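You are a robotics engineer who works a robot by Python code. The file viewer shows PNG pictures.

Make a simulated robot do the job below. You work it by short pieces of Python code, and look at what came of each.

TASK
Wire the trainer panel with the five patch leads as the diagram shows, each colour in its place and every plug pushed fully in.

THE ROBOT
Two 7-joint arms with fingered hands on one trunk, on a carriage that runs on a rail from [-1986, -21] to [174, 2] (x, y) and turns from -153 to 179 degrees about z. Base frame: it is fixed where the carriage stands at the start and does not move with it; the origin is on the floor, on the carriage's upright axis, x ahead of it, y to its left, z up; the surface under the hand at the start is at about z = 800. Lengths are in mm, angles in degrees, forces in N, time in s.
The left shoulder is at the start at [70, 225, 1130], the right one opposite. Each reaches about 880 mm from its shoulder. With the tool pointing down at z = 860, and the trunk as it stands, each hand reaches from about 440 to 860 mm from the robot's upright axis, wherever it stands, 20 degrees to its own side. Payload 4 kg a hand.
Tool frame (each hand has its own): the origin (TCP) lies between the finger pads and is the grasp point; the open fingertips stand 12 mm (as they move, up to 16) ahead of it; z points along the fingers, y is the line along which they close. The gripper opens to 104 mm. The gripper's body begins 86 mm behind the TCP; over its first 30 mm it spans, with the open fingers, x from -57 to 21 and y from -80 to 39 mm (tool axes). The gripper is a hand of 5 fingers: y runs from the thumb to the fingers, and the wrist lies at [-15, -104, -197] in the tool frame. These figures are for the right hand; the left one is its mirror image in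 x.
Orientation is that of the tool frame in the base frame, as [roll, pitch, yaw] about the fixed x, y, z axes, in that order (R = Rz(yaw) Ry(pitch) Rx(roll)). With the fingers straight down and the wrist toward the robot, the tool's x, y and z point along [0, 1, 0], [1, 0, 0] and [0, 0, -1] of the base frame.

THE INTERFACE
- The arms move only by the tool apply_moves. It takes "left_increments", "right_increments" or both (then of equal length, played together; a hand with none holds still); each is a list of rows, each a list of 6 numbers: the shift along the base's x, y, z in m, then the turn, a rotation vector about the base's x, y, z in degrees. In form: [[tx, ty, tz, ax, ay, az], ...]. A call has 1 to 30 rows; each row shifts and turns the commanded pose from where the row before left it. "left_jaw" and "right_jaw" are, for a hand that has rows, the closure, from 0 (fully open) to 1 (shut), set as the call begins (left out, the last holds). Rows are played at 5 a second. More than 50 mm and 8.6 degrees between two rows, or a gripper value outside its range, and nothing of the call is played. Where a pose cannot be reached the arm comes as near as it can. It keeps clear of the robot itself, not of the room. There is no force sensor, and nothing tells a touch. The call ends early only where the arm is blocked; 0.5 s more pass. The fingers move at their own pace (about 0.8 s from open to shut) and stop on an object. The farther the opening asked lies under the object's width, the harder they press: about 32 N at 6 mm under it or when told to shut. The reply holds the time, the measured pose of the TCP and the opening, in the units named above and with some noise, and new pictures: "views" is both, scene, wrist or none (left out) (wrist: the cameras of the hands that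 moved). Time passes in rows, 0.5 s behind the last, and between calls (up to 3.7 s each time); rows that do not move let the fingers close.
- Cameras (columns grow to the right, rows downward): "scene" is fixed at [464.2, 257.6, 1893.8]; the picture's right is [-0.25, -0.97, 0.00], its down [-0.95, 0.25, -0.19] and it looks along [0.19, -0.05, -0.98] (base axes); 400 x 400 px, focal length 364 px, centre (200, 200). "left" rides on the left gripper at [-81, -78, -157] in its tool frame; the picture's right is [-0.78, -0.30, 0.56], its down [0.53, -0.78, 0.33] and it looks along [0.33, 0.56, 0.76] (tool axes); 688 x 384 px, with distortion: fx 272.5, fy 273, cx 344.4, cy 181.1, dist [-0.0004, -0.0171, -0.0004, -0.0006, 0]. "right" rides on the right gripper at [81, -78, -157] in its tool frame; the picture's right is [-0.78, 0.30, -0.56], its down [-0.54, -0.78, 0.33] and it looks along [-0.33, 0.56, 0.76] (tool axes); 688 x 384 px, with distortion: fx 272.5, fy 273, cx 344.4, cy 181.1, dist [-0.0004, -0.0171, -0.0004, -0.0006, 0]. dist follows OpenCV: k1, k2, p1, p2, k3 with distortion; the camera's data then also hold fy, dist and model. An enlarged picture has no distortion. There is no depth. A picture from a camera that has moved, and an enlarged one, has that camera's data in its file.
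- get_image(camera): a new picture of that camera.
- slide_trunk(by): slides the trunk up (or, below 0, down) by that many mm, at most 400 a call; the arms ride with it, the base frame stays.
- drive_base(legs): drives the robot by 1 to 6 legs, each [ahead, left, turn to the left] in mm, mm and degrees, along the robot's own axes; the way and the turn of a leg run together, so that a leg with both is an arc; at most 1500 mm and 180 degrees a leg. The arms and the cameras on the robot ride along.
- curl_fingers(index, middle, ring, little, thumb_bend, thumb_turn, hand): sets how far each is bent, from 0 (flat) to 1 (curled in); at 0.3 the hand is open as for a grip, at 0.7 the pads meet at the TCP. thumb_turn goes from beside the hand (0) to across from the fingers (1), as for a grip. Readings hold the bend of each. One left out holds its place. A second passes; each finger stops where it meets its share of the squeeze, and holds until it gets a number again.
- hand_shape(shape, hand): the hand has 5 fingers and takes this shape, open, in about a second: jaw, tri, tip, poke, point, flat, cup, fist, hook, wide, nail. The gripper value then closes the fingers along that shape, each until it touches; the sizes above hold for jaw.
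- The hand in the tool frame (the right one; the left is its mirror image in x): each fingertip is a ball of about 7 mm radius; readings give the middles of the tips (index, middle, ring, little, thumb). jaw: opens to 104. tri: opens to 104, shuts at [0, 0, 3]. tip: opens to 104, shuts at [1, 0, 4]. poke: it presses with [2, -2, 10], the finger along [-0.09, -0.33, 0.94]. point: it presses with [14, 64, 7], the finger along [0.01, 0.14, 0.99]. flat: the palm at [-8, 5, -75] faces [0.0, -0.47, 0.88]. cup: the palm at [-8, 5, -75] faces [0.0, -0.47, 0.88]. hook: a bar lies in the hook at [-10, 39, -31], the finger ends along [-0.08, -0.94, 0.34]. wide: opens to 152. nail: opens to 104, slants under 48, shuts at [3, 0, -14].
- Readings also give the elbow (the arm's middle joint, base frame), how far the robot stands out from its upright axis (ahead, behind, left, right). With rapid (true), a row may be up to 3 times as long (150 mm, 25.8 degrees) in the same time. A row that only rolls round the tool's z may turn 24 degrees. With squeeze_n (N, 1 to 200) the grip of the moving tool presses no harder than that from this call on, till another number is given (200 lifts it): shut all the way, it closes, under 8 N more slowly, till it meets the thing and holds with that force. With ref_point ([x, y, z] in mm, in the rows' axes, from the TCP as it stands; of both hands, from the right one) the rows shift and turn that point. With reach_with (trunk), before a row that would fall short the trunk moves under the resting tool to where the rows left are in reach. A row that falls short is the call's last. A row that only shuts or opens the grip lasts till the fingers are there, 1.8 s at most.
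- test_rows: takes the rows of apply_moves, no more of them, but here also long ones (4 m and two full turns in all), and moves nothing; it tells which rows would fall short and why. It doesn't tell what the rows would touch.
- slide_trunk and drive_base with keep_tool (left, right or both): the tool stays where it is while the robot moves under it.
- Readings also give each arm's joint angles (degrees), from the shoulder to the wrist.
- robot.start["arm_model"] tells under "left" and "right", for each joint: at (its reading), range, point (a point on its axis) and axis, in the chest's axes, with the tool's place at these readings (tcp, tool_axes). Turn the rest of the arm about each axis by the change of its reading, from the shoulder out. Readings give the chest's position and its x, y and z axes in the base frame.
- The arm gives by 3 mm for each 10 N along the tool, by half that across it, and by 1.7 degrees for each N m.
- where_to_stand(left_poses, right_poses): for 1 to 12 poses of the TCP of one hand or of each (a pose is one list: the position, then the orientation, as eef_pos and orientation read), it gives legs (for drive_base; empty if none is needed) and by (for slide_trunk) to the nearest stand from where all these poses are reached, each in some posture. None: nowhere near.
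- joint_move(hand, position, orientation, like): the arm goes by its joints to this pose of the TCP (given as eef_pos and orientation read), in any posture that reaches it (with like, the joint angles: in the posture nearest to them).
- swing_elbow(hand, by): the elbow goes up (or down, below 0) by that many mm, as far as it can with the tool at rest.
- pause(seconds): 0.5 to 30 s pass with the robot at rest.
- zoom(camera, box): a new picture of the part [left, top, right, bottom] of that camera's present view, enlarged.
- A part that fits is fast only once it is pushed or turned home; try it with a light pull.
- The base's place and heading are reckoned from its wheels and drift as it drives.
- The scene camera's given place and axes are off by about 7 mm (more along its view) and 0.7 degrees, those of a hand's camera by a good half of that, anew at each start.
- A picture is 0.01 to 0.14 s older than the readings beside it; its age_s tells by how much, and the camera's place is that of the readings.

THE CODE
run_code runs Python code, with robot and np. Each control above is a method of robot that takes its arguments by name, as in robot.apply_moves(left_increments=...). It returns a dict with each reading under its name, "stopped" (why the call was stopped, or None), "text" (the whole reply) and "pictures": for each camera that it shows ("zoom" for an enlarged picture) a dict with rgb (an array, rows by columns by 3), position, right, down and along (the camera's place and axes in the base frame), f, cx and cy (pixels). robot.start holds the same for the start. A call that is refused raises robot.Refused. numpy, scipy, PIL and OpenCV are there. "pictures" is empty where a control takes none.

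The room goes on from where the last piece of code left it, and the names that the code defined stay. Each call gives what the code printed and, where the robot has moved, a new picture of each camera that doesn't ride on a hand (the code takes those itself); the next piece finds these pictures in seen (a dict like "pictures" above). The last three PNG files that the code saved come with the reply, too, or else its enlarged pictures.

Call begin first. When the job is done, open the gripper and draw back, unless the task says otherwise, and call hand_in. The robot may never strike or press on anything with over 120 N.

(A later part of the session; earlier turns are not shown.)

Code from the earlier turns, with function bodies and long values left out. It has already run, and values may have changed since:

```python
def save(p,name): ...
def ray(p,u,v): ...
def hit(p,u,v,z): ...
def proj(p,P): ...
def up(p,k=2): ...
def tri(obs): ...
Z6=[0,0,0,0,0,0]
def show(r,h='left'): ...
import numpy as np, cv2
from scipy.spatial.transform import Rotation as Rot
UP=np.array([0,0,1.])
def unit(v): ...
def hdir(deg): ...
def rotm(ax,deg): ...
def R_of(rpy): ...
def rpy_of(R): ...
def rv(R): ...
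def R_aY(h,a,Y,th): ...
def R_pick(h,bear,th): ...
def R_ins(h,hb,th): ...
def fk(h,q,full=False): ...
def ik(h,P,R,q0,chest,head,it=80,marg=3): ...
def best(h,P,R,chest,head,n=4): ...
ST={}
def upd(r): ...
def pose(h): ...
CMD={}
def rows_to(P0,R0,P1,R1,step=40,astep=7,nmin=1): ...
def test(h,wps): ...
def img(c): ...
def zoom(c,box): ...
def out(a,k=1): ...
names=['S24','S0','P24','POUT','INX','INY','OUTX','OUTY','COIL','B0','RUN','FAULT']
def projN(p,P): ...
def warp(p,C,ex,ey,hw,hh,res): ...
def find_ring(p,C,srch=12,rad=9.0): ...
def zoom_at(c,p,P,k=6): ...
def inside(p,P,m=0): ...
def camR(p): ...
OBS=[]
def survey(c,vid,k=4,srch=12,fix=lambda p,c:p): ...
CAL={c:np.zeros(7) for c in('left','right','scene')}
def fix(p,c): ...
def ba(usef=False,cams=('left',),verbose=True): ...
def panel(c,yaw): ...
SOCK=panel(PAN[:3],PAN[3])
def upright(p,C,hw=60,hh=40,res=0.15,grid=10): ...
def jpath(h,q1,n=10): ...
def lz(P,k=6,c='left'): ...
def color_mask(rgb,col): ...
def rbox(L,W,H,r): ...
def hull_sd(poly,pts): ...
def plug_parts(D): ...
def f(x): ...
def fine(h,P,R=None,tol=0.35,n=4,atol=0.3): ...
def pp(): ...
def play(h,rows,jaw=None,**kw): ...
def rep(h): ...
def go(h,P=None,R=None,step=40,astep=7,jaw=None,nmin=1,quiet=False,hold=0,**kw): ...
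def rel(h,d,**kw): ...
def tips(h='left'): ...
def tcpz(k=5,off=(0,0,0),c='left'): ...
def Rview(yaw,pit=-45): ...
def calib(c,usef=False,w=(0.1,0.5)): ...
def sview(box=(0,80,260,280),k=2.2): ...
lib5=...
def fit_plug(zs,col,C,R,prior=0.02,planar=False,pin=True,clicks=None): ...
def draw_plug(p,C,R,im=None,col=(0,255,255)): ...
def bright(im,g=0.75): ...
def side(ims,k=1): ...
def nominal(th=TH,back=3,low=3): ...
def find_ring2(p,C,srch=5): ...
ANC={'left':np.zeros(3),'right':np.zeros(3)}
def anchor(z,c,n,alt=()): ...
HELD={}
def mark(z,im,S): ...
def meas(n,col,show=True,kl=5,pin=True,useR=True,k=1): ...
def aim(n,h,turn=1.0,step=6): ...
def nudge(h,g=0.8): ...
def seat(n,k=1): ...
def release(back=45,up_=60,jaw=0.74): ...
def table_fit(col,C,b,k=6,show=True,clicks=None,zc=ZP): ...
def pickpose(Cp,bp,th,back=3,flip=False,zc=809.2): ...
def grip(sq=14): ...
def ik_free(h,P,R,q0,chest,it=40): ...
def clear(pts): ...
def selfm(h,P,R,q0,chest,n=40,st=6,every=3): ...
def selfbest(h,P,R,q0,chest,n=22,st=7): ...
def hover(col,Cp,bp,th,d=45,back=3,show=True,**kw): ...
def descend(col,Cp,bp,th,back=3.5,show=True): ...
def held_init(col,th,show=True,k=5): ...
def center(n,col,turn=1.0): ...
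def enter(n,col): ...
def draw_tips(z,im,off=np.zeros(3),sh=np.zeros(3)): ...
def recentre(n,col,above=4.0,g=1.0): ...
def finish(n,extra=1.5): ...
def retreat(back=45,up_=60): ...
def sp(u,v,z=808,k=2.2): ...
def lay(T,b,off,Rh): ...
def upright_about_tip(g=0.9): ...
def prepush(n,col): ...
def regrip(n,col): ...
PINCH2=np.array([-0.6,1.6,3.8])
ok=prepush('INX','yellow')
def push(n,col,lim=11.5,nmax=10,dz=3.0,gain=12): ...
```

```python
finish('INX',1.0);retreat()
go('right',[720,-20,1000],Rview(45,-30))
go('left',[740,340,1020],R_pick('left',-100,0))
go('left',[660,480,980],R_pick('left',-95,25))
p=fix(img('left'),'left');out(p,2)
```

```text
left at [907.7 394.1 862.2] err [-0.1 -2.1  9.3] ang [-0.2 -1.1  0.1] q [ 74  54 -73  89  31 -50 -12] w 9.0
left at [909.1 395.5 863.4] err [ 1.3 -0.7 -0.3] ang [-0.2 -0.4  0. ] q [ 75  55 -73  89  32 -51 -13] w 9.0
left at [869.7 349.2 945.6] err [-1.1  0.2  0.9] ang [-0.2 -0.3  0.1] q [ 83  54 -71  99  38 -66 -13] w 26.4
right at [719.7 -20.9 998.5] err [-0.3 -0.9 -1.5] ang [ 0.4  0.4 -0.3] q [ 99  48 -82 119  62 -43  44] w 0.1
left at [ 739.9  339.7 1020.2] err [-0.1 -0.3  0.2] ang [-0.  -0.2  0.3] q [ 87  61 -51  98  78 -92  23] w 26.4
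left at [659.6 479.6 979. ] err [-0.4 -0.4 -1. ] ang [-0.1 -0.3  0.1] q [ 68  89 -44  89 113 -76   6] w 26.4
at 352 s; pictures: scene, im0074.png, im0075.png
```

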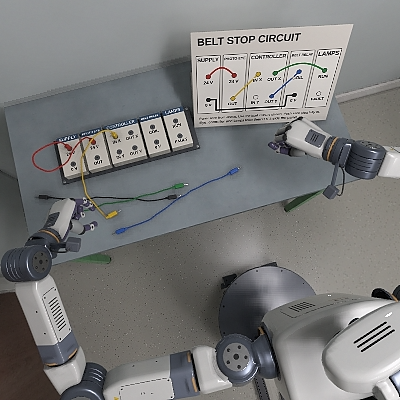

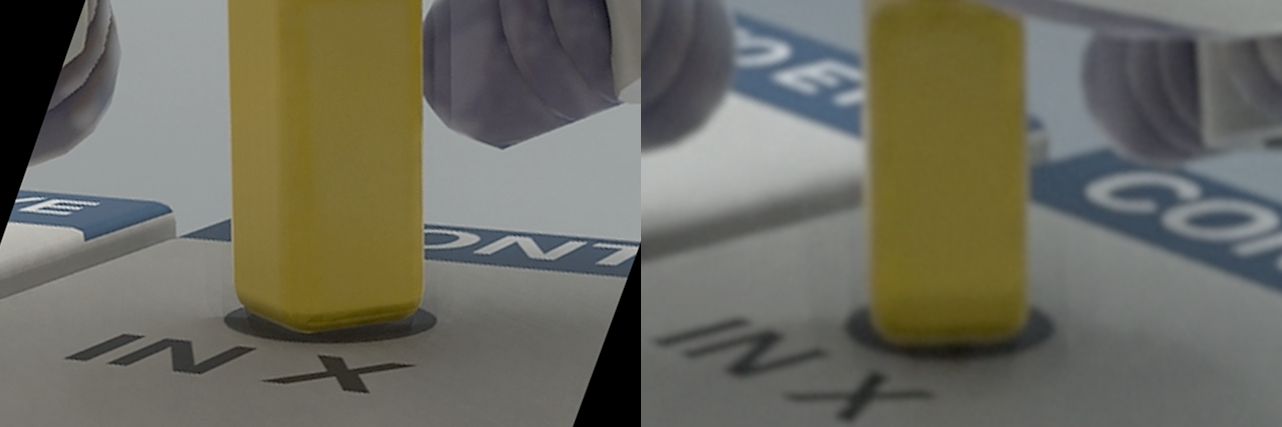

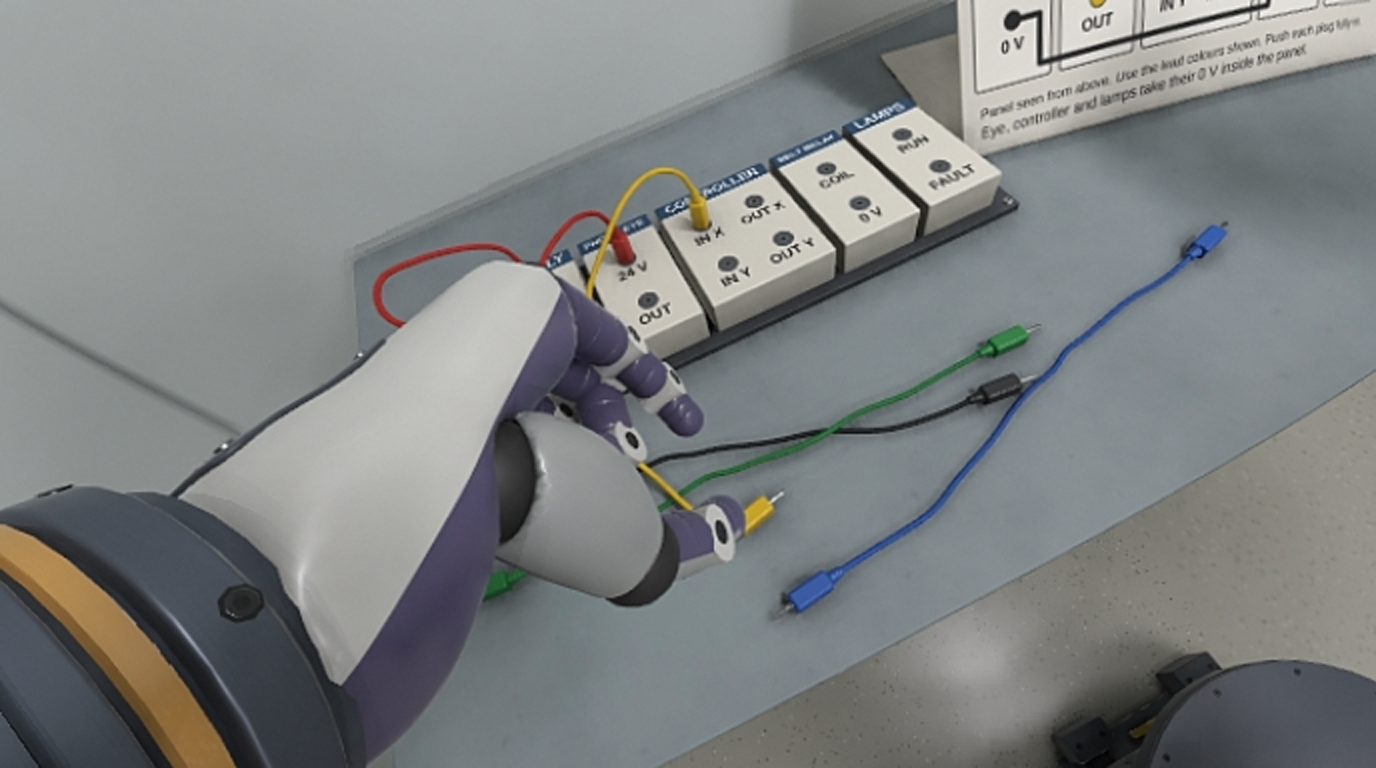

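```python
c=hit(p,757/2,516/2,808);t=hit(p,783/2,494/2,806);b=np.degrees(np.arctan2(*(t-c)[[1,0]]));print(c,b)
TH=43
Cp,bp=hover('yellow',c,b,TH,70,jaw=0.75,show=False)
z=lz(Cp+[25,15,10],2.5);out(bright(draw_plug(z,Cp,rotm(UP,bp))))
go('right',[700,60,930],Rview(62,-42),hold=1)
z=lz(Cp+[25,15,20],5,'right');out(bright(z['rgb']))
```

```text
[687.86 459.69 808.  ] -74.26138666909908
left at [652.7 473.9 872.8] err [-1.1  0.3 -0.5] ang [-0.2 -0.1  0.2] q [ 56 104 -65 102 134 -36   8] w 27.2
yellow [689.85 461.22 806.3 ] -76.8 (0.13, [187], [17])
right at [699.1  60.4 928.5] err [-0.9  0.4 -1.5] ang [ 0.3  0.3 -0.1] q [ 82  42 -82 117  47 -20  40] w 0.1
at 355 s; pictures: scene, im0076.png, im0077.png
```

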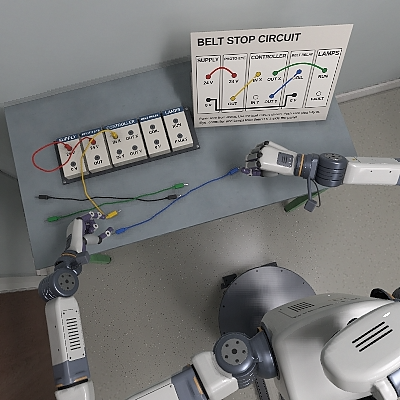

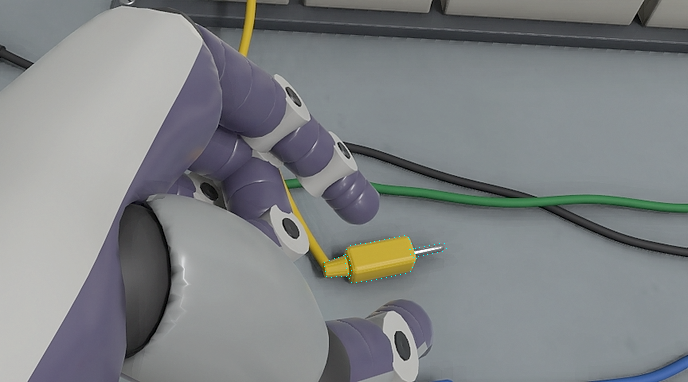

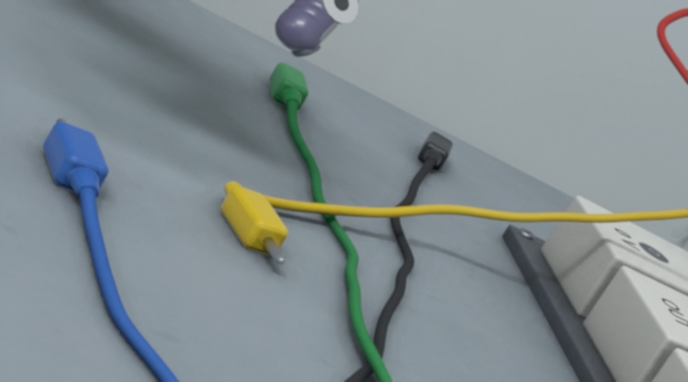

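```python
Cp,bp=descend('yellow',Cp,bp,TH,back=3,show=False)
rel('left',[0,0,-0.7],step=2,hold=1);print(tips())
c2,b2=table_fit('yellow',Cp,bp,5,False)
side([bright(draw_plug(z,c2,rotm(UP,b2))) for z in (lz(Cp+[10,10,5],3.5),lz(Cp+[10,10,10],6,'right'))])
```

```text
yellow [688.95 461.66 806.3 ] -76.5 (0.14, [253], [14])
left at [686.5 467.4 811.8] err [0.4 0.2 0.2] ang [-0.2  0.1  0.1] q [ 54  95 -68  95 136 -33   0] w 26.9
(array([706.81, 469.74, 808.77]), array([667.33, 459.88, 810.21])) [36.6, -8.1, -61.7]
left at [686.4 467.4 811.8] err [0.3 0.2 0.9] ang [-0.2 -0.   0.1] q [ 54  95 -68  95 136 -33   0] w 27.0
(array([706.72, 469.72, 808.82]), array([667.23, 459.9 , 810.16]))
yellow [689.62 459.67 806.3 ] -76.5 (0.12, [252], [16])
at 360 s; pictures: scene, im0078.png
```

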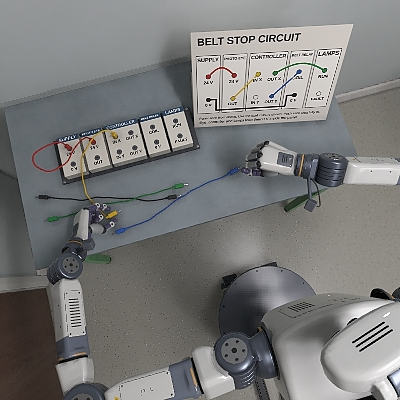

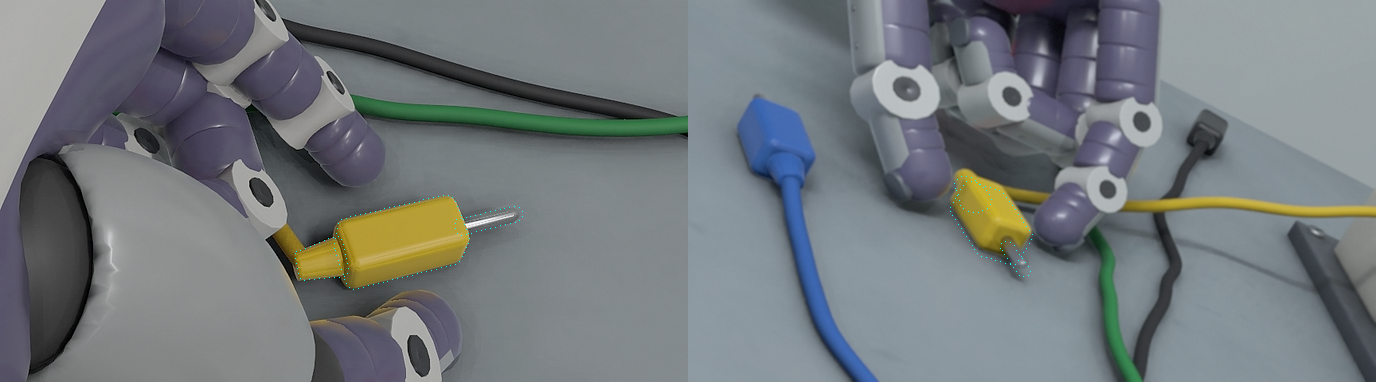

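```python
rel('left',hdir(bp)*2,step=2,hold=1)
grip(18)
rel('left',[0,0,35],step=8,hold=1);print(ST['left_fingertips'])
held_init('yellow',TH)
```

```text
left at [684.8 465.9 811.9] err [-1.8  0.6  1. ] ang [-0.2  0.1  0.1] q [ 54  95 -68  95 136 -33   1] w 27.2
closed 12.9 (array([698.41, 465.68, 810.33]), array([674.79, 459.98, 810.25]))
left at [686.1 464.4 855.4] err [-0.5 -0.9  0.5] ang [-0.2  0.1  0. ] q [ 56  96 -63  96 131 -38   8] w 10.0
[[-2.1, 10.9, 4.6], [7.4, -1.6, -58.3], [24.5, -5.4, -64.5], [37.2, -5.2, -69.2], [-0.8, -11.1, 3.3]]
held [-0.64  3.66  8.37] theta 43.3 side -2.9 (0.14, [170], [23])
at 367 s; pictures: scene, im0079.png
```

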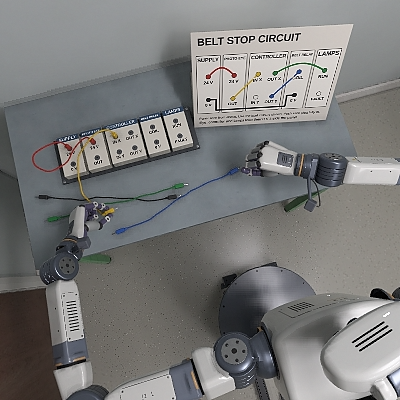

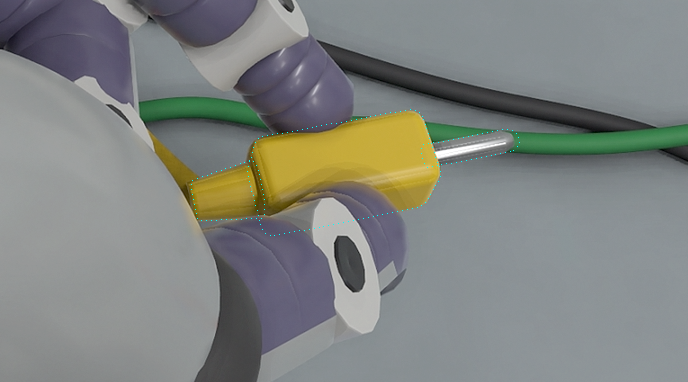

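```python
S=SOCK['POUT']
path=[((720,440,900),R_pick('left',-110,20)),((790,440,930),R_ins('left',60,68)),(S+[-8,-8,70],R_ins('left',50,40))]
print(test('left',path+[(S+[0,0,15],R_ins('left',50,36))]))
for P,R in path: go('left',P,R,step=12,astep=5)
RV=((770,100,935),Rview(52,-40))
go('right',*RV,hold=2)
meas('POUT','yellow',kl=4)
out(img('right'),1.5)
```

```text
every row is in reach
left fingertips at the last pose, as now bent (base frame): [[871.0, 456.0, 853.0], [832.0, 430.0, 897.0], [833.0, 436.0, 915.0], [835.0, 438.0, 927.0], [854.0, 470.0, 854.0]]
left at [719.1 440.4 900.2] err [-0.9  0.4  0.2] ang [ 0.1 -0.1  0.1] q [ 69  76 -52  82 109 -75  -9] w 10.0
left at [791.3 439.7 929.6] err [ 1.3 -0.3 -0.4] ang [ 0.  -0.1 -0.1] q [ 81  68 -59  92  74 -72 -15] w 10.0
left at [853.1 452.4 909.9] err [-0.2 -0.7 -1.9] ang [-0.1 -0.1  0.1] q [ 73  66 -63  95  50 -52 -23] w 6.9
right at [770.3 100.5 934.8] err [ 0.3  0.5 -0.2] ang [0.2 0.4 0.1] q [ 80  29 -77 104  39 -31  45] w 0.1
 tip-S [-7.19 -4.52 36.57] tilt [-5.4  2.9] c_tool [-2.   1.4  6.3] (0.2, [91, 41], [22, 16]) POUT POUT [-0.  -0.1 -0.1] [ 0.8 -1.2 -2.1] err [0.2 0.4 0.1]
at 374 s; pictures: scene, im0080.png, im0081.png
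```

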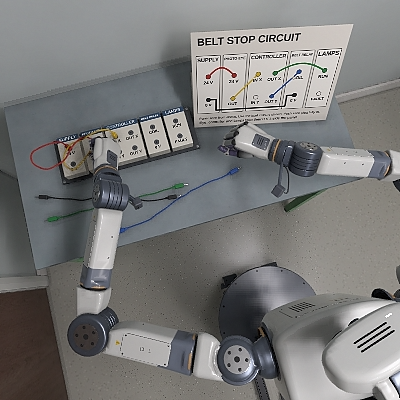

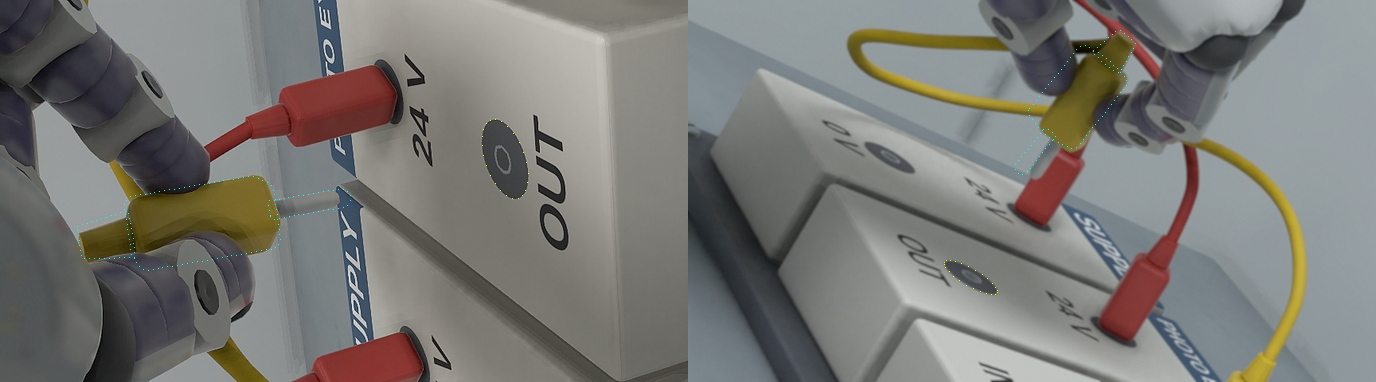

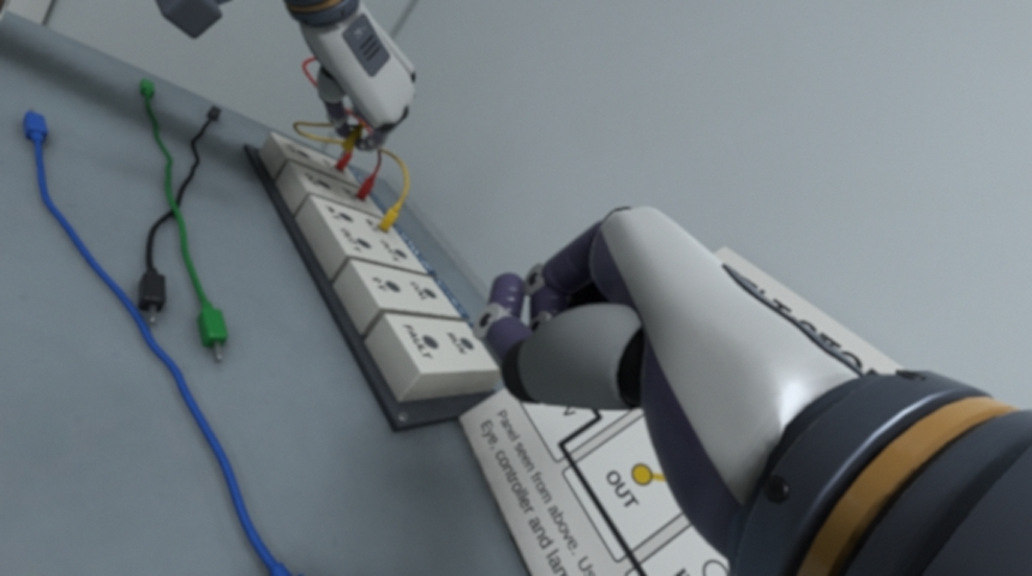

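```python
print(ST['left_fingertips'])
meas('POUT','yellow',False,kl=4.5)
P,R=pose('left');c=P+R@HELD['c']
zl=lz(c+[0,0,-5],6);zr=HELD['zs'][1];side([bright(draw_plug(zl,c,R@HELD['r'])),bright(draw_plug(zr,HELD['cw'],HELD['rw']))])
```

```text
[[-2.1, 10.9, 4.6], [7.4, -1.6, -58.3], [24.5, -5.4, -64.5], [37.2, -5.2, -69.2], [-0.2, -11.2, 3.1]]
 tip-S [-9.97 -5.95 36.99] tilt [-9.   0.9] c_tool [-2.5  0.9  5.4] (0.18, [108, 42], [21, 4]) POUT POUT [-0.  -0.1 -0.1] [ 0.8 -1.2 -2. ] err [0.2 0.4 0.1]
at 374 s; pictures: im0082.png
```

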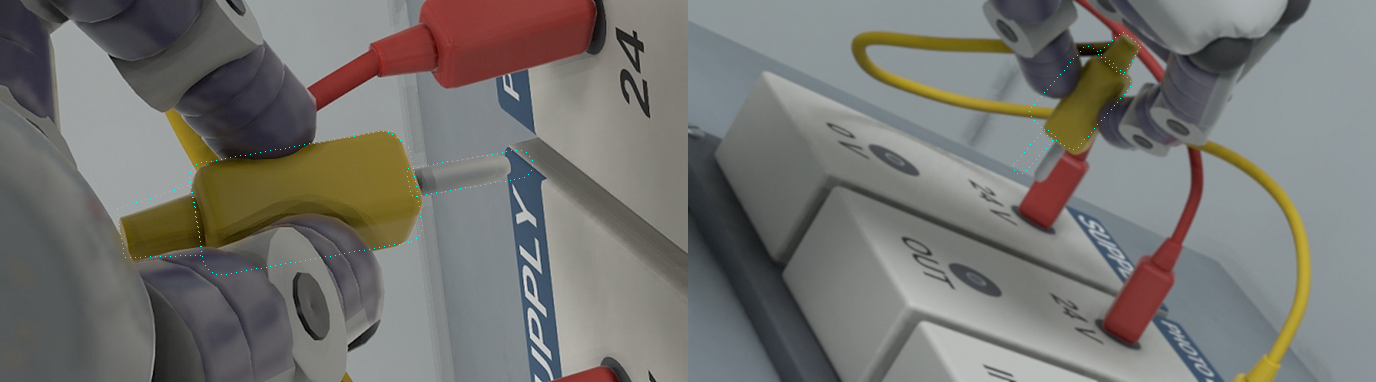

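```python
def click_fit(col,zl,zr,tl,bl,tr,br,tb=-22):
    t,e1=tri([(zl,*tl),(zr,*tr)]);b,e2=tri([(zl,*bl),(zr,*br)]);a=unit(t-b);P,R=pose('left')
    y=unit(R[:,1]-a*(R[:,1]@a));r=np.c_[a,y,np.cross(a,y)];c=t-28*a
    print('len',np.linalg.norm(t-b),e1,e2,'tilt',np.degrees(a[:2]))
    HELD['c']=R.T@(c-ANC['left']-P);HELD['r']=R.T@r
click_fit('yellow',zl,zr,(511,166),(122,237),(349,179),(440,39))
meas('POUT','yellow',True,kl=4.5);a=HELD['r'][:,0];print('theta',np.degrees(np.arctan2(a[2],-a[0])))
```

```text
len 50.20741759462172 [0.1, 0.1] [0.29, 0.29] tilt [2.21 5.9 ]
 tip-S [-6.11 -4.29 36.21] tilt [-5.3  0.8] c_tool [-1.3  1.4  7.7] (0.17, [130, 48], [23, 9]) POUT POUT [-0.  -0.1 -0.1] [ 0.8 -1.2 -2. ] err [0.2 0.4 0.1]
theta 37.15392065900406
at 374 s; pictures: im0083.png
```

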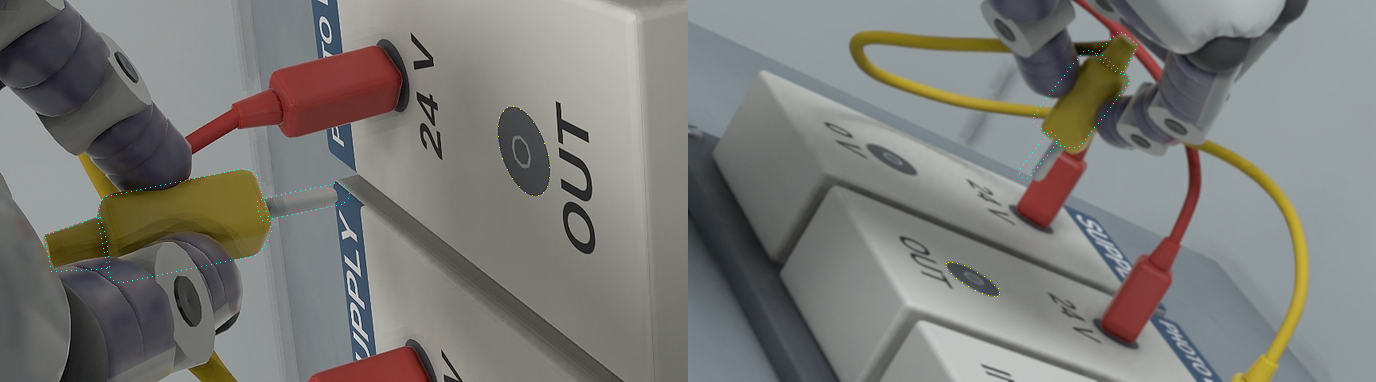

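```python
old="""        conts.append(np.vstack(cs)[::2] if cs else np.zeros((0,2)))"""
new="""        q=np.vstack(cs)[::2] if cs else np.zeros((0,2))
        if len(q):
            k=np.linalg.norm(C-z['position'])/z['f'];rad=2.9/k
            core=(cv2.distanceTransform(m,cv2.DIST_L2,5)>rad).astype(np.uint8)
            if core.any():
                dd=cv2.distanceTransform(1-core,cv2.DIST_L2,5);q=q[dd[q[:,1].astype(int),q[:,0].astype(int)]<rad*1.25]
        conts.append(q)"""
assert old in lib5
lib5=lib5.replace(old,new).replace("(5,3,2,1.2,0.7,0.5,0.4) if not clicks","SCHED if not clicks")
SCHED=(5,3,2,1.2,0.7,0.5,0.4)
exec(lib5)
click_fit('yellow',zl,zr,(511,166),(122,237),(349,179),(440,39))
SCHED=(1.5,1.0,0.8,0.7,0.6,0.5,0.4)
meas('POUT','yellow',True,kl=4.5);a=HELD['r'][:,0];print('theta',np.degrees(np.arctan2(a[2],-a[0])))
```

```text
len 50.20741759462172 [0.1, 0.1] [0.29, 0.29] tilt [2.21 5.9 ]
 tip-S [-0.66 -1.45 35.64] tilt [1.5 4.3] c_tool [-0.2  2.3  9.7] (0.19, [115, 63], [26, 29]) POUT POUT [-0.  -0.1 -0.1] [ 0.8 -1.2 -2. ] err [0.2 0.4 0.1]
theta 44.191148907117935
at 374 s; pictures: im0084.png
```

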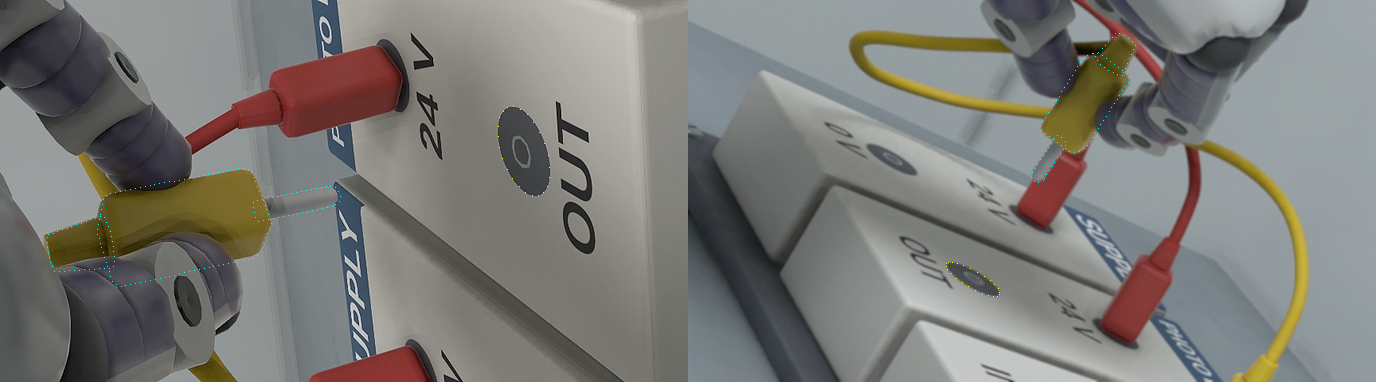

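```python
_ob=[o for o in OBS if o['c']=='left']
RCT=Rot.from_matrix([o['tcp'][1].T@o['R'] for o in _ob]).mean().as_matrix();TCT=np.mean([o['tcp'][1].T@(o['pos']-o['tcp'][0]) for o in _ob],0);print(TCT)
TCT=np.array([-81,-77.7,-157.2])
def tool_of(z):
    x=CAL['left'];Rc=camR(z)@Rot.from_rotvec(np.radians(x[3:6])).as_matrix().T;pos=z['position']-Rc@x[:3]
    R=Rot.from_matrix(Rc@RCT.T).as_matrix();return pos-R@TCT,R
def meas(n,col,show=True,kl=5,pin=True,useR=True,k=1):
    S=SOCK[n];P,R=pose('left');c0=P+R@HELD['c'];mid=(c0+S)/2+[0,0,3]
    alt=(names[names.index(n)^1],)
    z0=lz(mid,kl);P,R=tool_of(z0);ST['left_eef_pos']=list(P);ST['left_orientation']=list(rpy_of(R))
    zl,a1=anchor(z0,'left',n,alt);zs=[zl];a2=None
    if useR: zr,a2=anchor(lz(mid,6,'right'),'right',n,alt);zs.append(zr)
    c,r,q=fit_plug(zs,col,P+R@HELD['c']+ANC['left'],R@HELD['r'],pin=pin)
    HELD['c']=R.T@(c-ANC['left']-P);HELD['r']=R.T@r;HELD['tip']=c+28*r[:,0]-S;HELD['ax']=r[:,0];HELD['zs']=zs;HELD['cw']=c;HELD['rw']=r
    print(' tip',HELD['tip'].round(1),'tilt',np.degrees(r[:2,0]).round(1),'ct',HELD['c'].round(1),q,'' if a1==n else a1,'' if a2==n else a2,'err',(P-CMD['left'][0]).round(1))
    if show: side([mark(z,bright(draw_plug(z,c,r)),S) for z in zs],k)
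SCHED=(2.2,1.4,1.0,0.8,0.6,0.5,0.4)
meas('POUT','yellow',False,kl=4.5)
ok=center('POUT','yellow');print(ok)
if ok: enter('POUT','yellow')
rep('left')
```

```text
[ -81.03  -76.94 -157.44]
 tip [-0.7 -1.5 35.6] tilt [1.4 4.2] ct [-0.   1.7  9.3] (0.18, [115, 62], [24, 29])   err [ 0.8  0.2 -0.3]
 tip [ 0.8  0.3 11.5] tilt [-0.4 -0.4] ct [ 0.4  2.2 10.6] (0.16, [130, 76], [22, 25])   err [-0.1 -0.3 -0. ]
 tip [ 0.5 -0.6  3.4] tilt [-0.2 -0.3] ct [ 0.4  2.3 10.4] (0.17, [176, 66], [28, 26])   err [ 0.7 -0.3  1.8]
True
 tip [ 0.9  0.5 -3.7] tilt [ 1.2 -0.2] ct [ 0.5  2.2 10. ] (0.17, [171, 76], [0, 0])   err [0.4 0.1 0.6]
left at [854.94 457.43 872.66] err [0.4 0.1 0.6] ang [-0.2 -0.4  0.2] q [ 69  67 -63  93  52 -47 -22] w 6.6
at 378 s; pictures: scene, im0085.png
```

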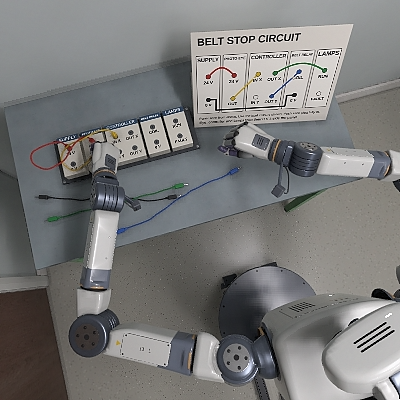

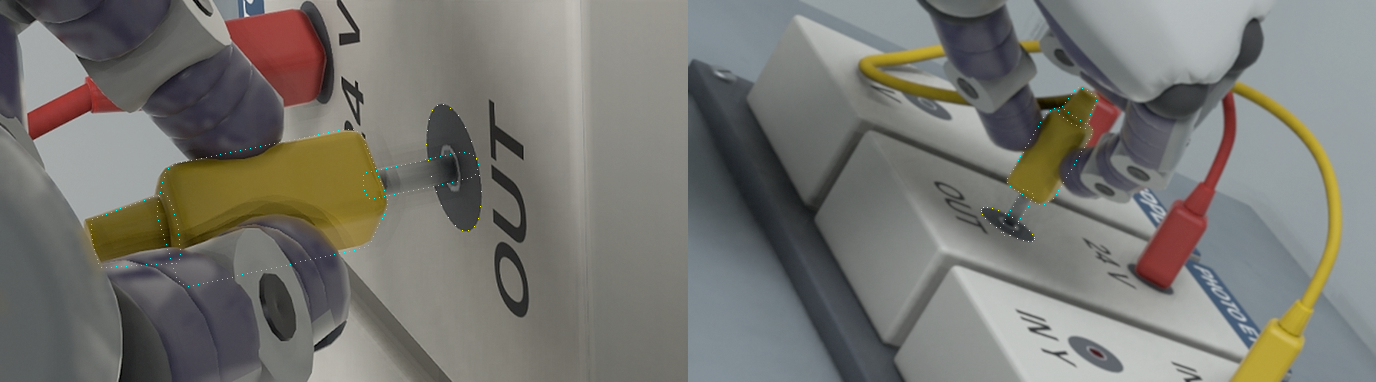

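```python
def home_it(n,col):
    ok=prepush(n,col)
    if not ok: print('not deep enough');seat(n);return False
    if (pose('left')[0]-CMD['left'][0])[2]<3:
        rel('left',[0,0,-3],step=1.5,hold=2,quiet=True);meas(n,col,False,kl=5,pin=False)
    regrip(n,col);h=push(n,col)
    if not h: seat(n)
    return h
PINCH2=np.array([-0.3,1.4,4.2])
h=home_it('POUT','yellow')
if h: finish('POUT',1.5)
```

```text
tip [ 0.7  0.5 -5.4] tilt [-2.   1.9] ct [0.5 2.5 8.7] (0.15, [134, 63], [0, 0])   err [2.3 0.5 2.1]
 tip [ 0.3  0.3 -7.9] tilt [-1.5  2.4] ct [1.1 3.  9.2] (0.17, [138, 62], [0, 0])   err [0.5 0.1 1.8]
 tip [ 1.4  0.7 -8.1] tilt [0.  3.5] ct [1.4 3.  9. ] (0.13, [135, 53], [0, 0])   err [ 1.5 -1.   4.8]
 tip [-0.  -0.1 -7.7] tilt [-1.9 -1.4] ct [0.9 1.2 9.7] (0.11, [206, 53], [0, 0])   err [ 1.3 -1.3 -0.8]
 recentre by [2.12 3.15 1.08]
 tip [-0.7 -0.4 -7.6] tilt [-2.9 -1.9] ct [-2.2  1.9  8.1] (0.12, [208, 64], [0, 0])   err [ 0.4 -0.7 -0. ]
 tip [ 0.9  0.3 -7.9] tilt [-0.1 -2.8] ct [-1.7  1.1  9.2] (0.15, [156, 73], [0, 0])   err [ 0.5 -0.9  0.2]
 tip [-0.1  0.5 -7.9] tilt [-5.2  1.9] ct [-1.   3.6  7.8] (0.15, [134, 67], [0, 0])   err [0.5 0.1 1.9]
 tip [ 0.1  0.7 -7.9] tilt [-4.5  2.8] ct [-0.4  4.1  7.6] (0.14, [125, 69], [0, 0])   err [ 0.7 -1.3  4. ]
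 tip [ 0.3  0.8 -8. ] tilt [-4.3  3. ] ct [-0.1  4.6  7.2] (0.14, [127, 69], [0, 0])   err [ 0.9 -1.6  6.3]
 tip [ 0.2  0.9 -8.1] tilt [-4.7  3.8] ct [0.4 5.5 6.4] (0.15, [125, 69], [0, 0])   err [ 1.5 -1.   9.9]
 tip [ 0.   0.9 -8.1] tilt [-5.2  3.9] ct [1.3 6.9 6.9] (0.14, [124, 64], [0, 0])   err [-0.  -2.5  9.3]
 tip [-0.1  1.  -8.1] tilt [-5.9  4. ] ct [2.6 7.6 6.6] (0.13, [122, 61], [0, 0])   err [ 0.2 -3.3 11.3]
leans
left at [854.44 459.19 863.85] err [ 0.2 -3.3 11.3] ang [-0.3 -1.5  0.1] q [ 67  67 -63  93  50 -45 -21] w 1.9
[-0.3, 15.1, 6.0] [3.4, -3.7, 1.3]
at 398 s; pictures: scene, im0086.png
```

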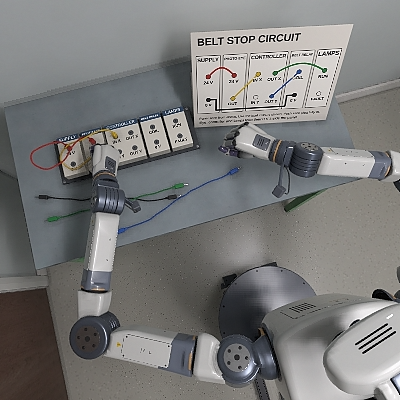

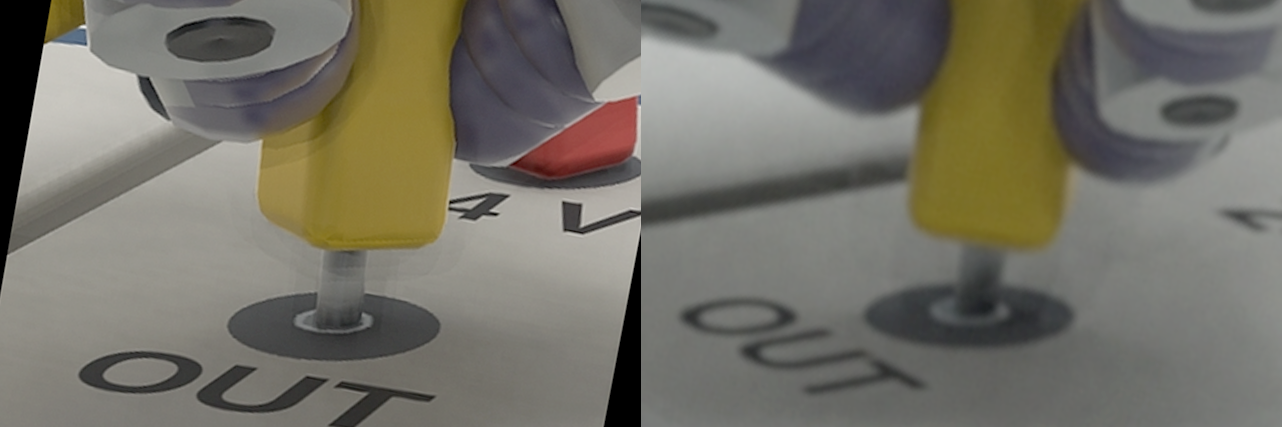

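```python
n,col='POUT','yellow'
P,R=pose('left');go('left',P+[1.5,-1.5,2.5],step=2,hold=2)
play('left',[Z6]*4,jaw=0.76);play('left',[Z6]*2)
SCHED=(4,2.5,1.5,0.8,0.6,0.5,0.4);meas(n,col,False,kl=4.5,pin=False);SCHED=(2.2,1.4,1.0,0.8,0.6,0.5,0.4)
def roll(deg):
    C,Rm=CMD['left'];h=unit(Rm[:,2]*[1,1,0]);Rc=rotm(h,deg);piv=C+Rm@PINCH2
    go('left',piv+Rc@(C-piv),Rc@Rm,astep=2,hold=2,quiet=True)
    P2,R2=pose('left');HELD['c']=R2.T@(HELD['cw']-ANC['left']-P2);HELD['r']=R2.T@HELD['rw']
print('Y axis',CMD['left'][1][:,1]);roll(-6);print('Y axis',CMD['left'][1][:,1]);meas(n,col,False,kl=4.5,pin=False)
recentre(n,col)
play('left',[Z6]*2,jaw=0.85,squeeze_n=8);play('left',[Z6],jaw=1.0,squeeze_n=8);play('left',[Z6]*2);meas(n,col,False,kl=4.5,pin=False);print(tips())
play('left',[Z6]*3,jaw=1.0,squeeze_n=28);meas(n,col,False,kl=4.5,pin=False);print(tips());seat(n)
```

```text
left at [854.1 458.8 866. ] err [-1.8  1.1 -0.3] ang [-0.3 -0.2  0.4] q [ 68  67 -63  92  51 -47 -22] w 2.0
 tip [ 1.2  0.6 -7.9] tilt [2.7 3.2] ct [0.2 2.3 5.7] (0.13, [206, 54], [0, 0])   err [1.5 0.3 0.5]
Y axis [ 0.77 -0.64  0.03]
Y axis [ 0.76 -0.64  0.13]
 tip [-0.5 -0.2 -7.8] tilt [0.1 2.2] ct [0.3 3.2 7.1] (0.11, [204, 69], [0, 0])   err [-0.9 -0.6 -0.2]
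 recentre by [3.71 1.93 2.7 ]
 tip [-0.8 -0.4 -7.8] tilt [-0.1  1.9] ct [-4.8 -0.1  4.1] (0.11, [216, 60], [0, 0])   err [ 0.7  1.6 -0. ]
 tip [ 0.3  0.6 -8. ] tilt [-0.   2.5] ct [-4.1  0.3  5.4] (0.16, [161, 85], [0, 0])   err [0.6 1.4 0.1]
(array([869.21, 456.2 , 867.47]), array([852.48, 469.58, 865.36]))
 tip [ 0.4  0.7 -8. ] tilt [0.  2.4] ct [-3.9  0.5  5.4] (0.16, [170, 79], [0, 0])   err [ 0.3  1.5 -0.1]
(array([868.21, 456.5 , 867.22]), array([852.24, 469.5 , 865.74]))
at 408 s; pictures: scene, im0087.png
```

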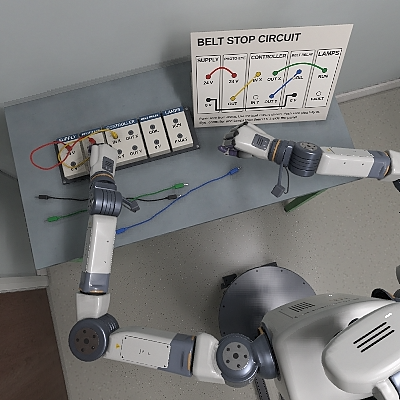

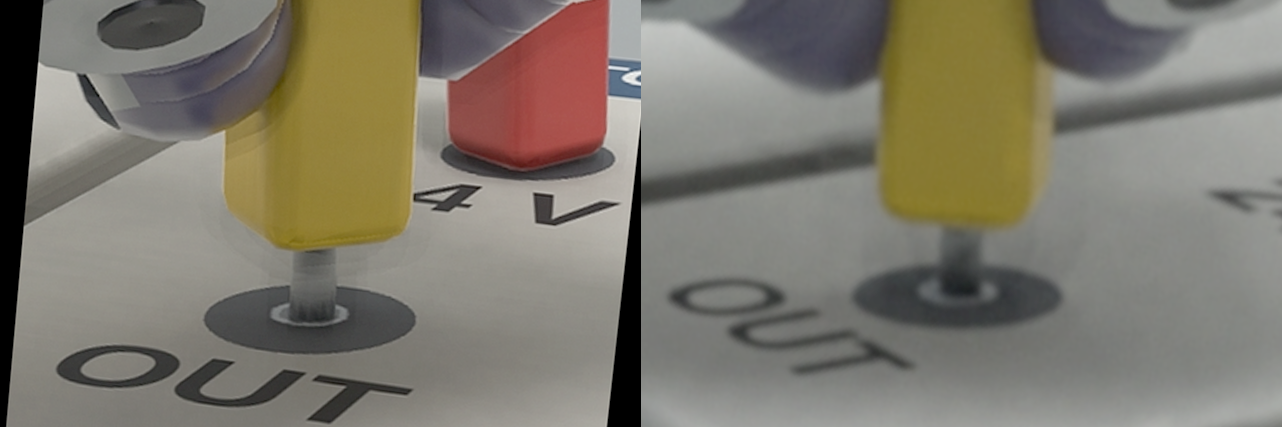

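```python
def push(n,col,lim=11.5,nmax=12,dz=2.5,g=0.5):
    play('left',[Z6]*2,jaw=1.0,squeeze_n=32);home=False
    for i in range(nmax):
        P,R=pose('left');C,Rm=CMD['left'];ez=(P-C)[2]
        if ez>lim-0.7: print('force limit');break
        ax=HELD['ax'];w=np.cross(ax,-UP)*g;w*=min(1,np.radians(1.5)/max(1e-9,np.linalg.norm(w)));Rc=Rot.from_rotvec(w).as_matrix()
        piv=SOCK[n]-ANC['left']-[0,0,4]
        go('left',C+(Rc-np.eye(3))@(P-piv)-[0,0,min(dz,lim+0.5-ez)],Rc@Rm,step=1.5,astep=1,hold=2,quiet=True);meas(n,col,False,kl=4.5,pin=False)
        if HELD['tip'][2]<-12.8: print('home');home=True;break
        if np.linalg.norm(HELD['ax'][:2])>0.09: print('leans');break
    rep('left');print(tips());return home
h=push(n,col)
if h: finish(n,1.5)
else: seat(n)
```

```text
tip [ 0.5  0.7 -8. ] tilt [-0.7  3.1] ct [-3.1  1.3  5.6] (0.15, [168, 76], [0, 0])   err [ 0.2 -0.5  1.3]
 tip [ 0.7  0.9 -8.2] tilt [-1.1  2.9] ct [-2.4  1.5  5.6] (0.15, [163, 77], [0, 0])   err [ 0.1 -0.2  3.9]
 tip [ 0.7  1.  -8.5] tilt [-1.9  2.8] ct [-1.6  1.6  5.4] (0.14, [146, 76], [0, 0])   err [ 1.1 -1.6  6. ]
 tip [ 0.9  0.6 -9.5] tilt [-1.3  1.7] ct [-1.2  2.1  5.4] (0.16, [165, 66], [0, 0])   err [ 0.7 -1.8  7.2]
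 tip [  1.    0.5 -10.2] tilt [-0.6  1.1] ct [-0.6  2.4  4.9] (0.16, [166, 63], [0, 0])   err [ 0.3 -1.9  7.5]
 tip [  1.    0.5 -10.5] tilt [-0.8  1.3] ct [0.5 3.1 5. ] (0.15, [160, 64], [0, 0])   err [-0.6 -3.3  7.6]
 tip [  0.9   0.4 -10.7] tilt [-1.3  1. ] ct [1.3 3.5 4.3] (0.14, [165, 59], [0, 0])   err [-0.9 -2.2  9.1]
 tip [  0.9   0.6 -10.9] tilt [-1.5  1.8] ct [2.5 4.2 3.4] (0.14, [168, 53], [0, 0])   err [-0.2 -3.8 10.4]
 tip [  0.9   0.5 -10.9] tilt [-1.8  1.5] ct [2.9 4.5 3.1] (0.15, [174, 61], [0, 0])   err [-0.  -3.4 12.5]
force limit
left at [857.45 460.53 859.53] err [-0.  -3.4 12.5] ang [-0.1 -1.3  0.1] q [ 60  71 -59  93  51 -29 -12] w 7.7
(array([867.73, 454.65, 859.45]), array([855.71, 469.37, 862.55]))
at 416 s; pictures: scene, im0088.png
```

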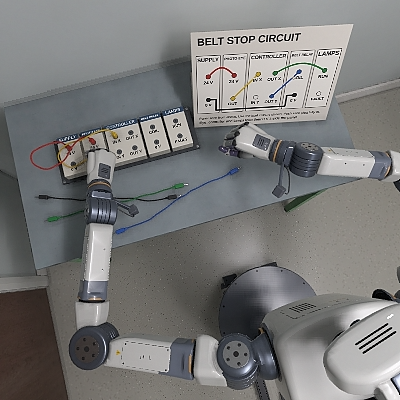

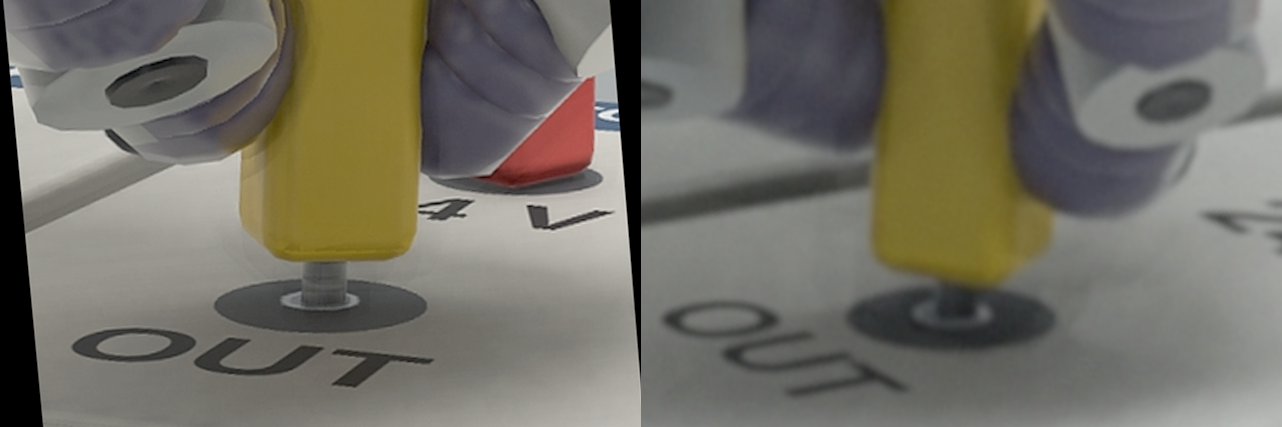

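```python
def unload_open(n,col,jaw=0.76):
    P,R=pose('left');C=CMD['left'][0];go('left',[(C[0]+P[0])/2,(C[1]+P[1])/2,P[2]+2],step=2,hold=2,quiet=True)
    play('left',[Z6]*4,jaw=jaw);play('left',[Z6]*2)
    global SCHED
    P2,R2=pose('left');HELD['c']=R2.T@(HELD['cw']-ANC['left']-P2);HELD['r']=R2.T@HELD['rw']
    SCHED=(3,2,1.2,0.8,0.6,0.5,0.4);meas(n,col,False,kl=4.5,pin=False);SCHED=(2.2,1.4,1.0,0.8,0.6,0.5,0.4)
def reorient(Rn):
    C,Rm=CMD['left'];piv=C+Rm@PINCH2
    go('left',piv-Rn@PINCH2,Rn,astep=2,hold=1,quiet=True)
    P2,R2=pose('left');HELD['c']=R2.T@(HELD['cw']-ANC['left']-P2);HELD['r']=R2.T@HELD['rw']
def R_push(hb,th=40,ro=-5): return rotm(hdir(hb),ro)@R_ins('left',hb,th)
unload_open(n,col)
print('plug yaw',np.degrees(np.arctan2(HELD['rw'][1,1],HELD['rw'][0,1]))+90)
recentre(n,col,above=12);reorient(R_push(45));meas(n,col,False,kl=4,pin=False)
recentre(n,col,above=17.5);recentre(n,col,above=17.5,g=0.5)
play('left',[Z6]*2,jaw=0.87,squeeze_n=8);play('left',[Z6],jaw=1.0,squeeze_n=8);play('left',[Z6]*2);meas(n,col,True,kl=4,pin=False);print(tips(),ST['left_width'])
```

```text
tip [  0.7   0.2 -10.6] tilt [ 1.2 -0.9] ct [0.6 3.5 3. ] (0.12, [215, 64], [0, 0])   err [-0.2 -0.3 -0.8]
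plug yaw 35.47884683097858
 recentre by [ 1.04 -1.68 14.03]
 tip [  1.2   0.4 -10.8] tilt [ 1.7 -0.6] ct [-8.1 -2.7 13.8] (0.13, [222, 76], [0, 0])   err [ 0.1 -0.6 -0.4]
 tip [  1.1   0.4 -10.7] tilt [ 1.6 -0.7] ct [-10.   -0.5  13. ] (0.12, [187, 65], [0, 0])   err [ 0.6 -0.8  0.8]
 recentre by [-0.42  0.18  4.29]
 tip [  1.1   0.4 -10.7] tilt [ 1.7 -0.4] ct [-12.8  -1.1  14.7] (0.12, [207, 66], [0, 0])   err [ 1.6 -1.3 -0.3]
 recentre by [-0.9   0.14  1.04]
 tip [  0.3   0.1 -10.6] tilt [ 0.7 -1. ] ct [-13.3  -0.3  15.5] (0.12, [209, 62], [0, 0])   err [ 0.4  0.3 -0.4]
 tip [ -0.7  -0.2 -10.5] tilt [-0.9  0.3] ct [-14.4  -0.   15.8] (0.12, [170, 64], [0, 0])   err [-0.3 -0.  -0.2]
(array([864.6 , 456.38, 877.81]), array([853.66, 468.73, 877.87])) 1.9
at 429 s; pictures: scene, im0089.png
```

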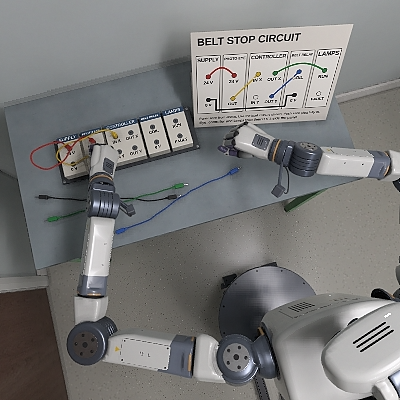

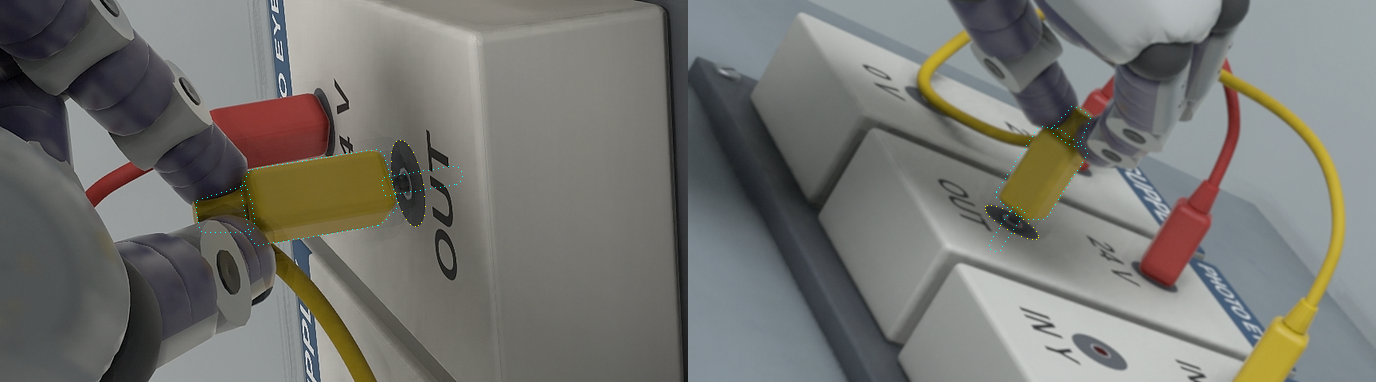

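```python
h=push(n,col,lim=12,g=0.2)
if h: finish(n,1.0)
else: seat(n)
```

```text
tip [ -0.9  -0.1 -10.5] tilt [-2.1  1.3] ct [-14.2   0.3  15.8] (0.12, [186, 56], [0, 0])   err [ 0.3 -0.8  2.7]
 tip [  0.2   0.3 -10.8] tilt [-2.1  1.7] ct [-13.4   0.8  16.7] (0.12, [189, 56], [0, 0])   err [ 0.5 -1.8  4.7]
 tip [ -1.6  -0.3 -10.8] tilt [-3.9  1.1] ct [-12.6   1.2  17.6] (0.13, [189, 57], [0, 0])   err [-2.  -2.4  6.2]
 tip [ -1.3  -0.2 -11. ] tilt [-3.6  1.3] ct [-12.6   0.8  16.6] (0.13, [191, 54], [0, 0])   err [-0.7 -2.1  8. ]
 tip [  1.2   0.9 -15. ] tilt [1.7 2.9] ct [-12.5   0.6  16.9] (0.11, [189, 48], [0, 0]) P24  err [-0.2 -2.8  7.5]
home
left at [855.7  458.48 875.16] err [-0.2 -2.8  7.5] ang [-0.1 -1.  -0.2] q [ 66  71 -64  95  50 -34 -21] w 0.8
(array([862.95, 454.46, 873.28]), array([854.14, 464.3 , 875.74]))
left at [855.9 458.5 875.8] err [ 0.  -2.7  9.1] ang [-0.  -1.  -0.2] q [ 66  71 -64  95  50 -34 -21] w 0.8
left at [855.4 460.4 875.3] err [-0.5 -0.8 -2. ] ang [-0.  -0.3 -0.2] q [ 66  71 -64  95  51 -34 -22] w 0.8
at 439 s; pictures: scene, im0090.png
```

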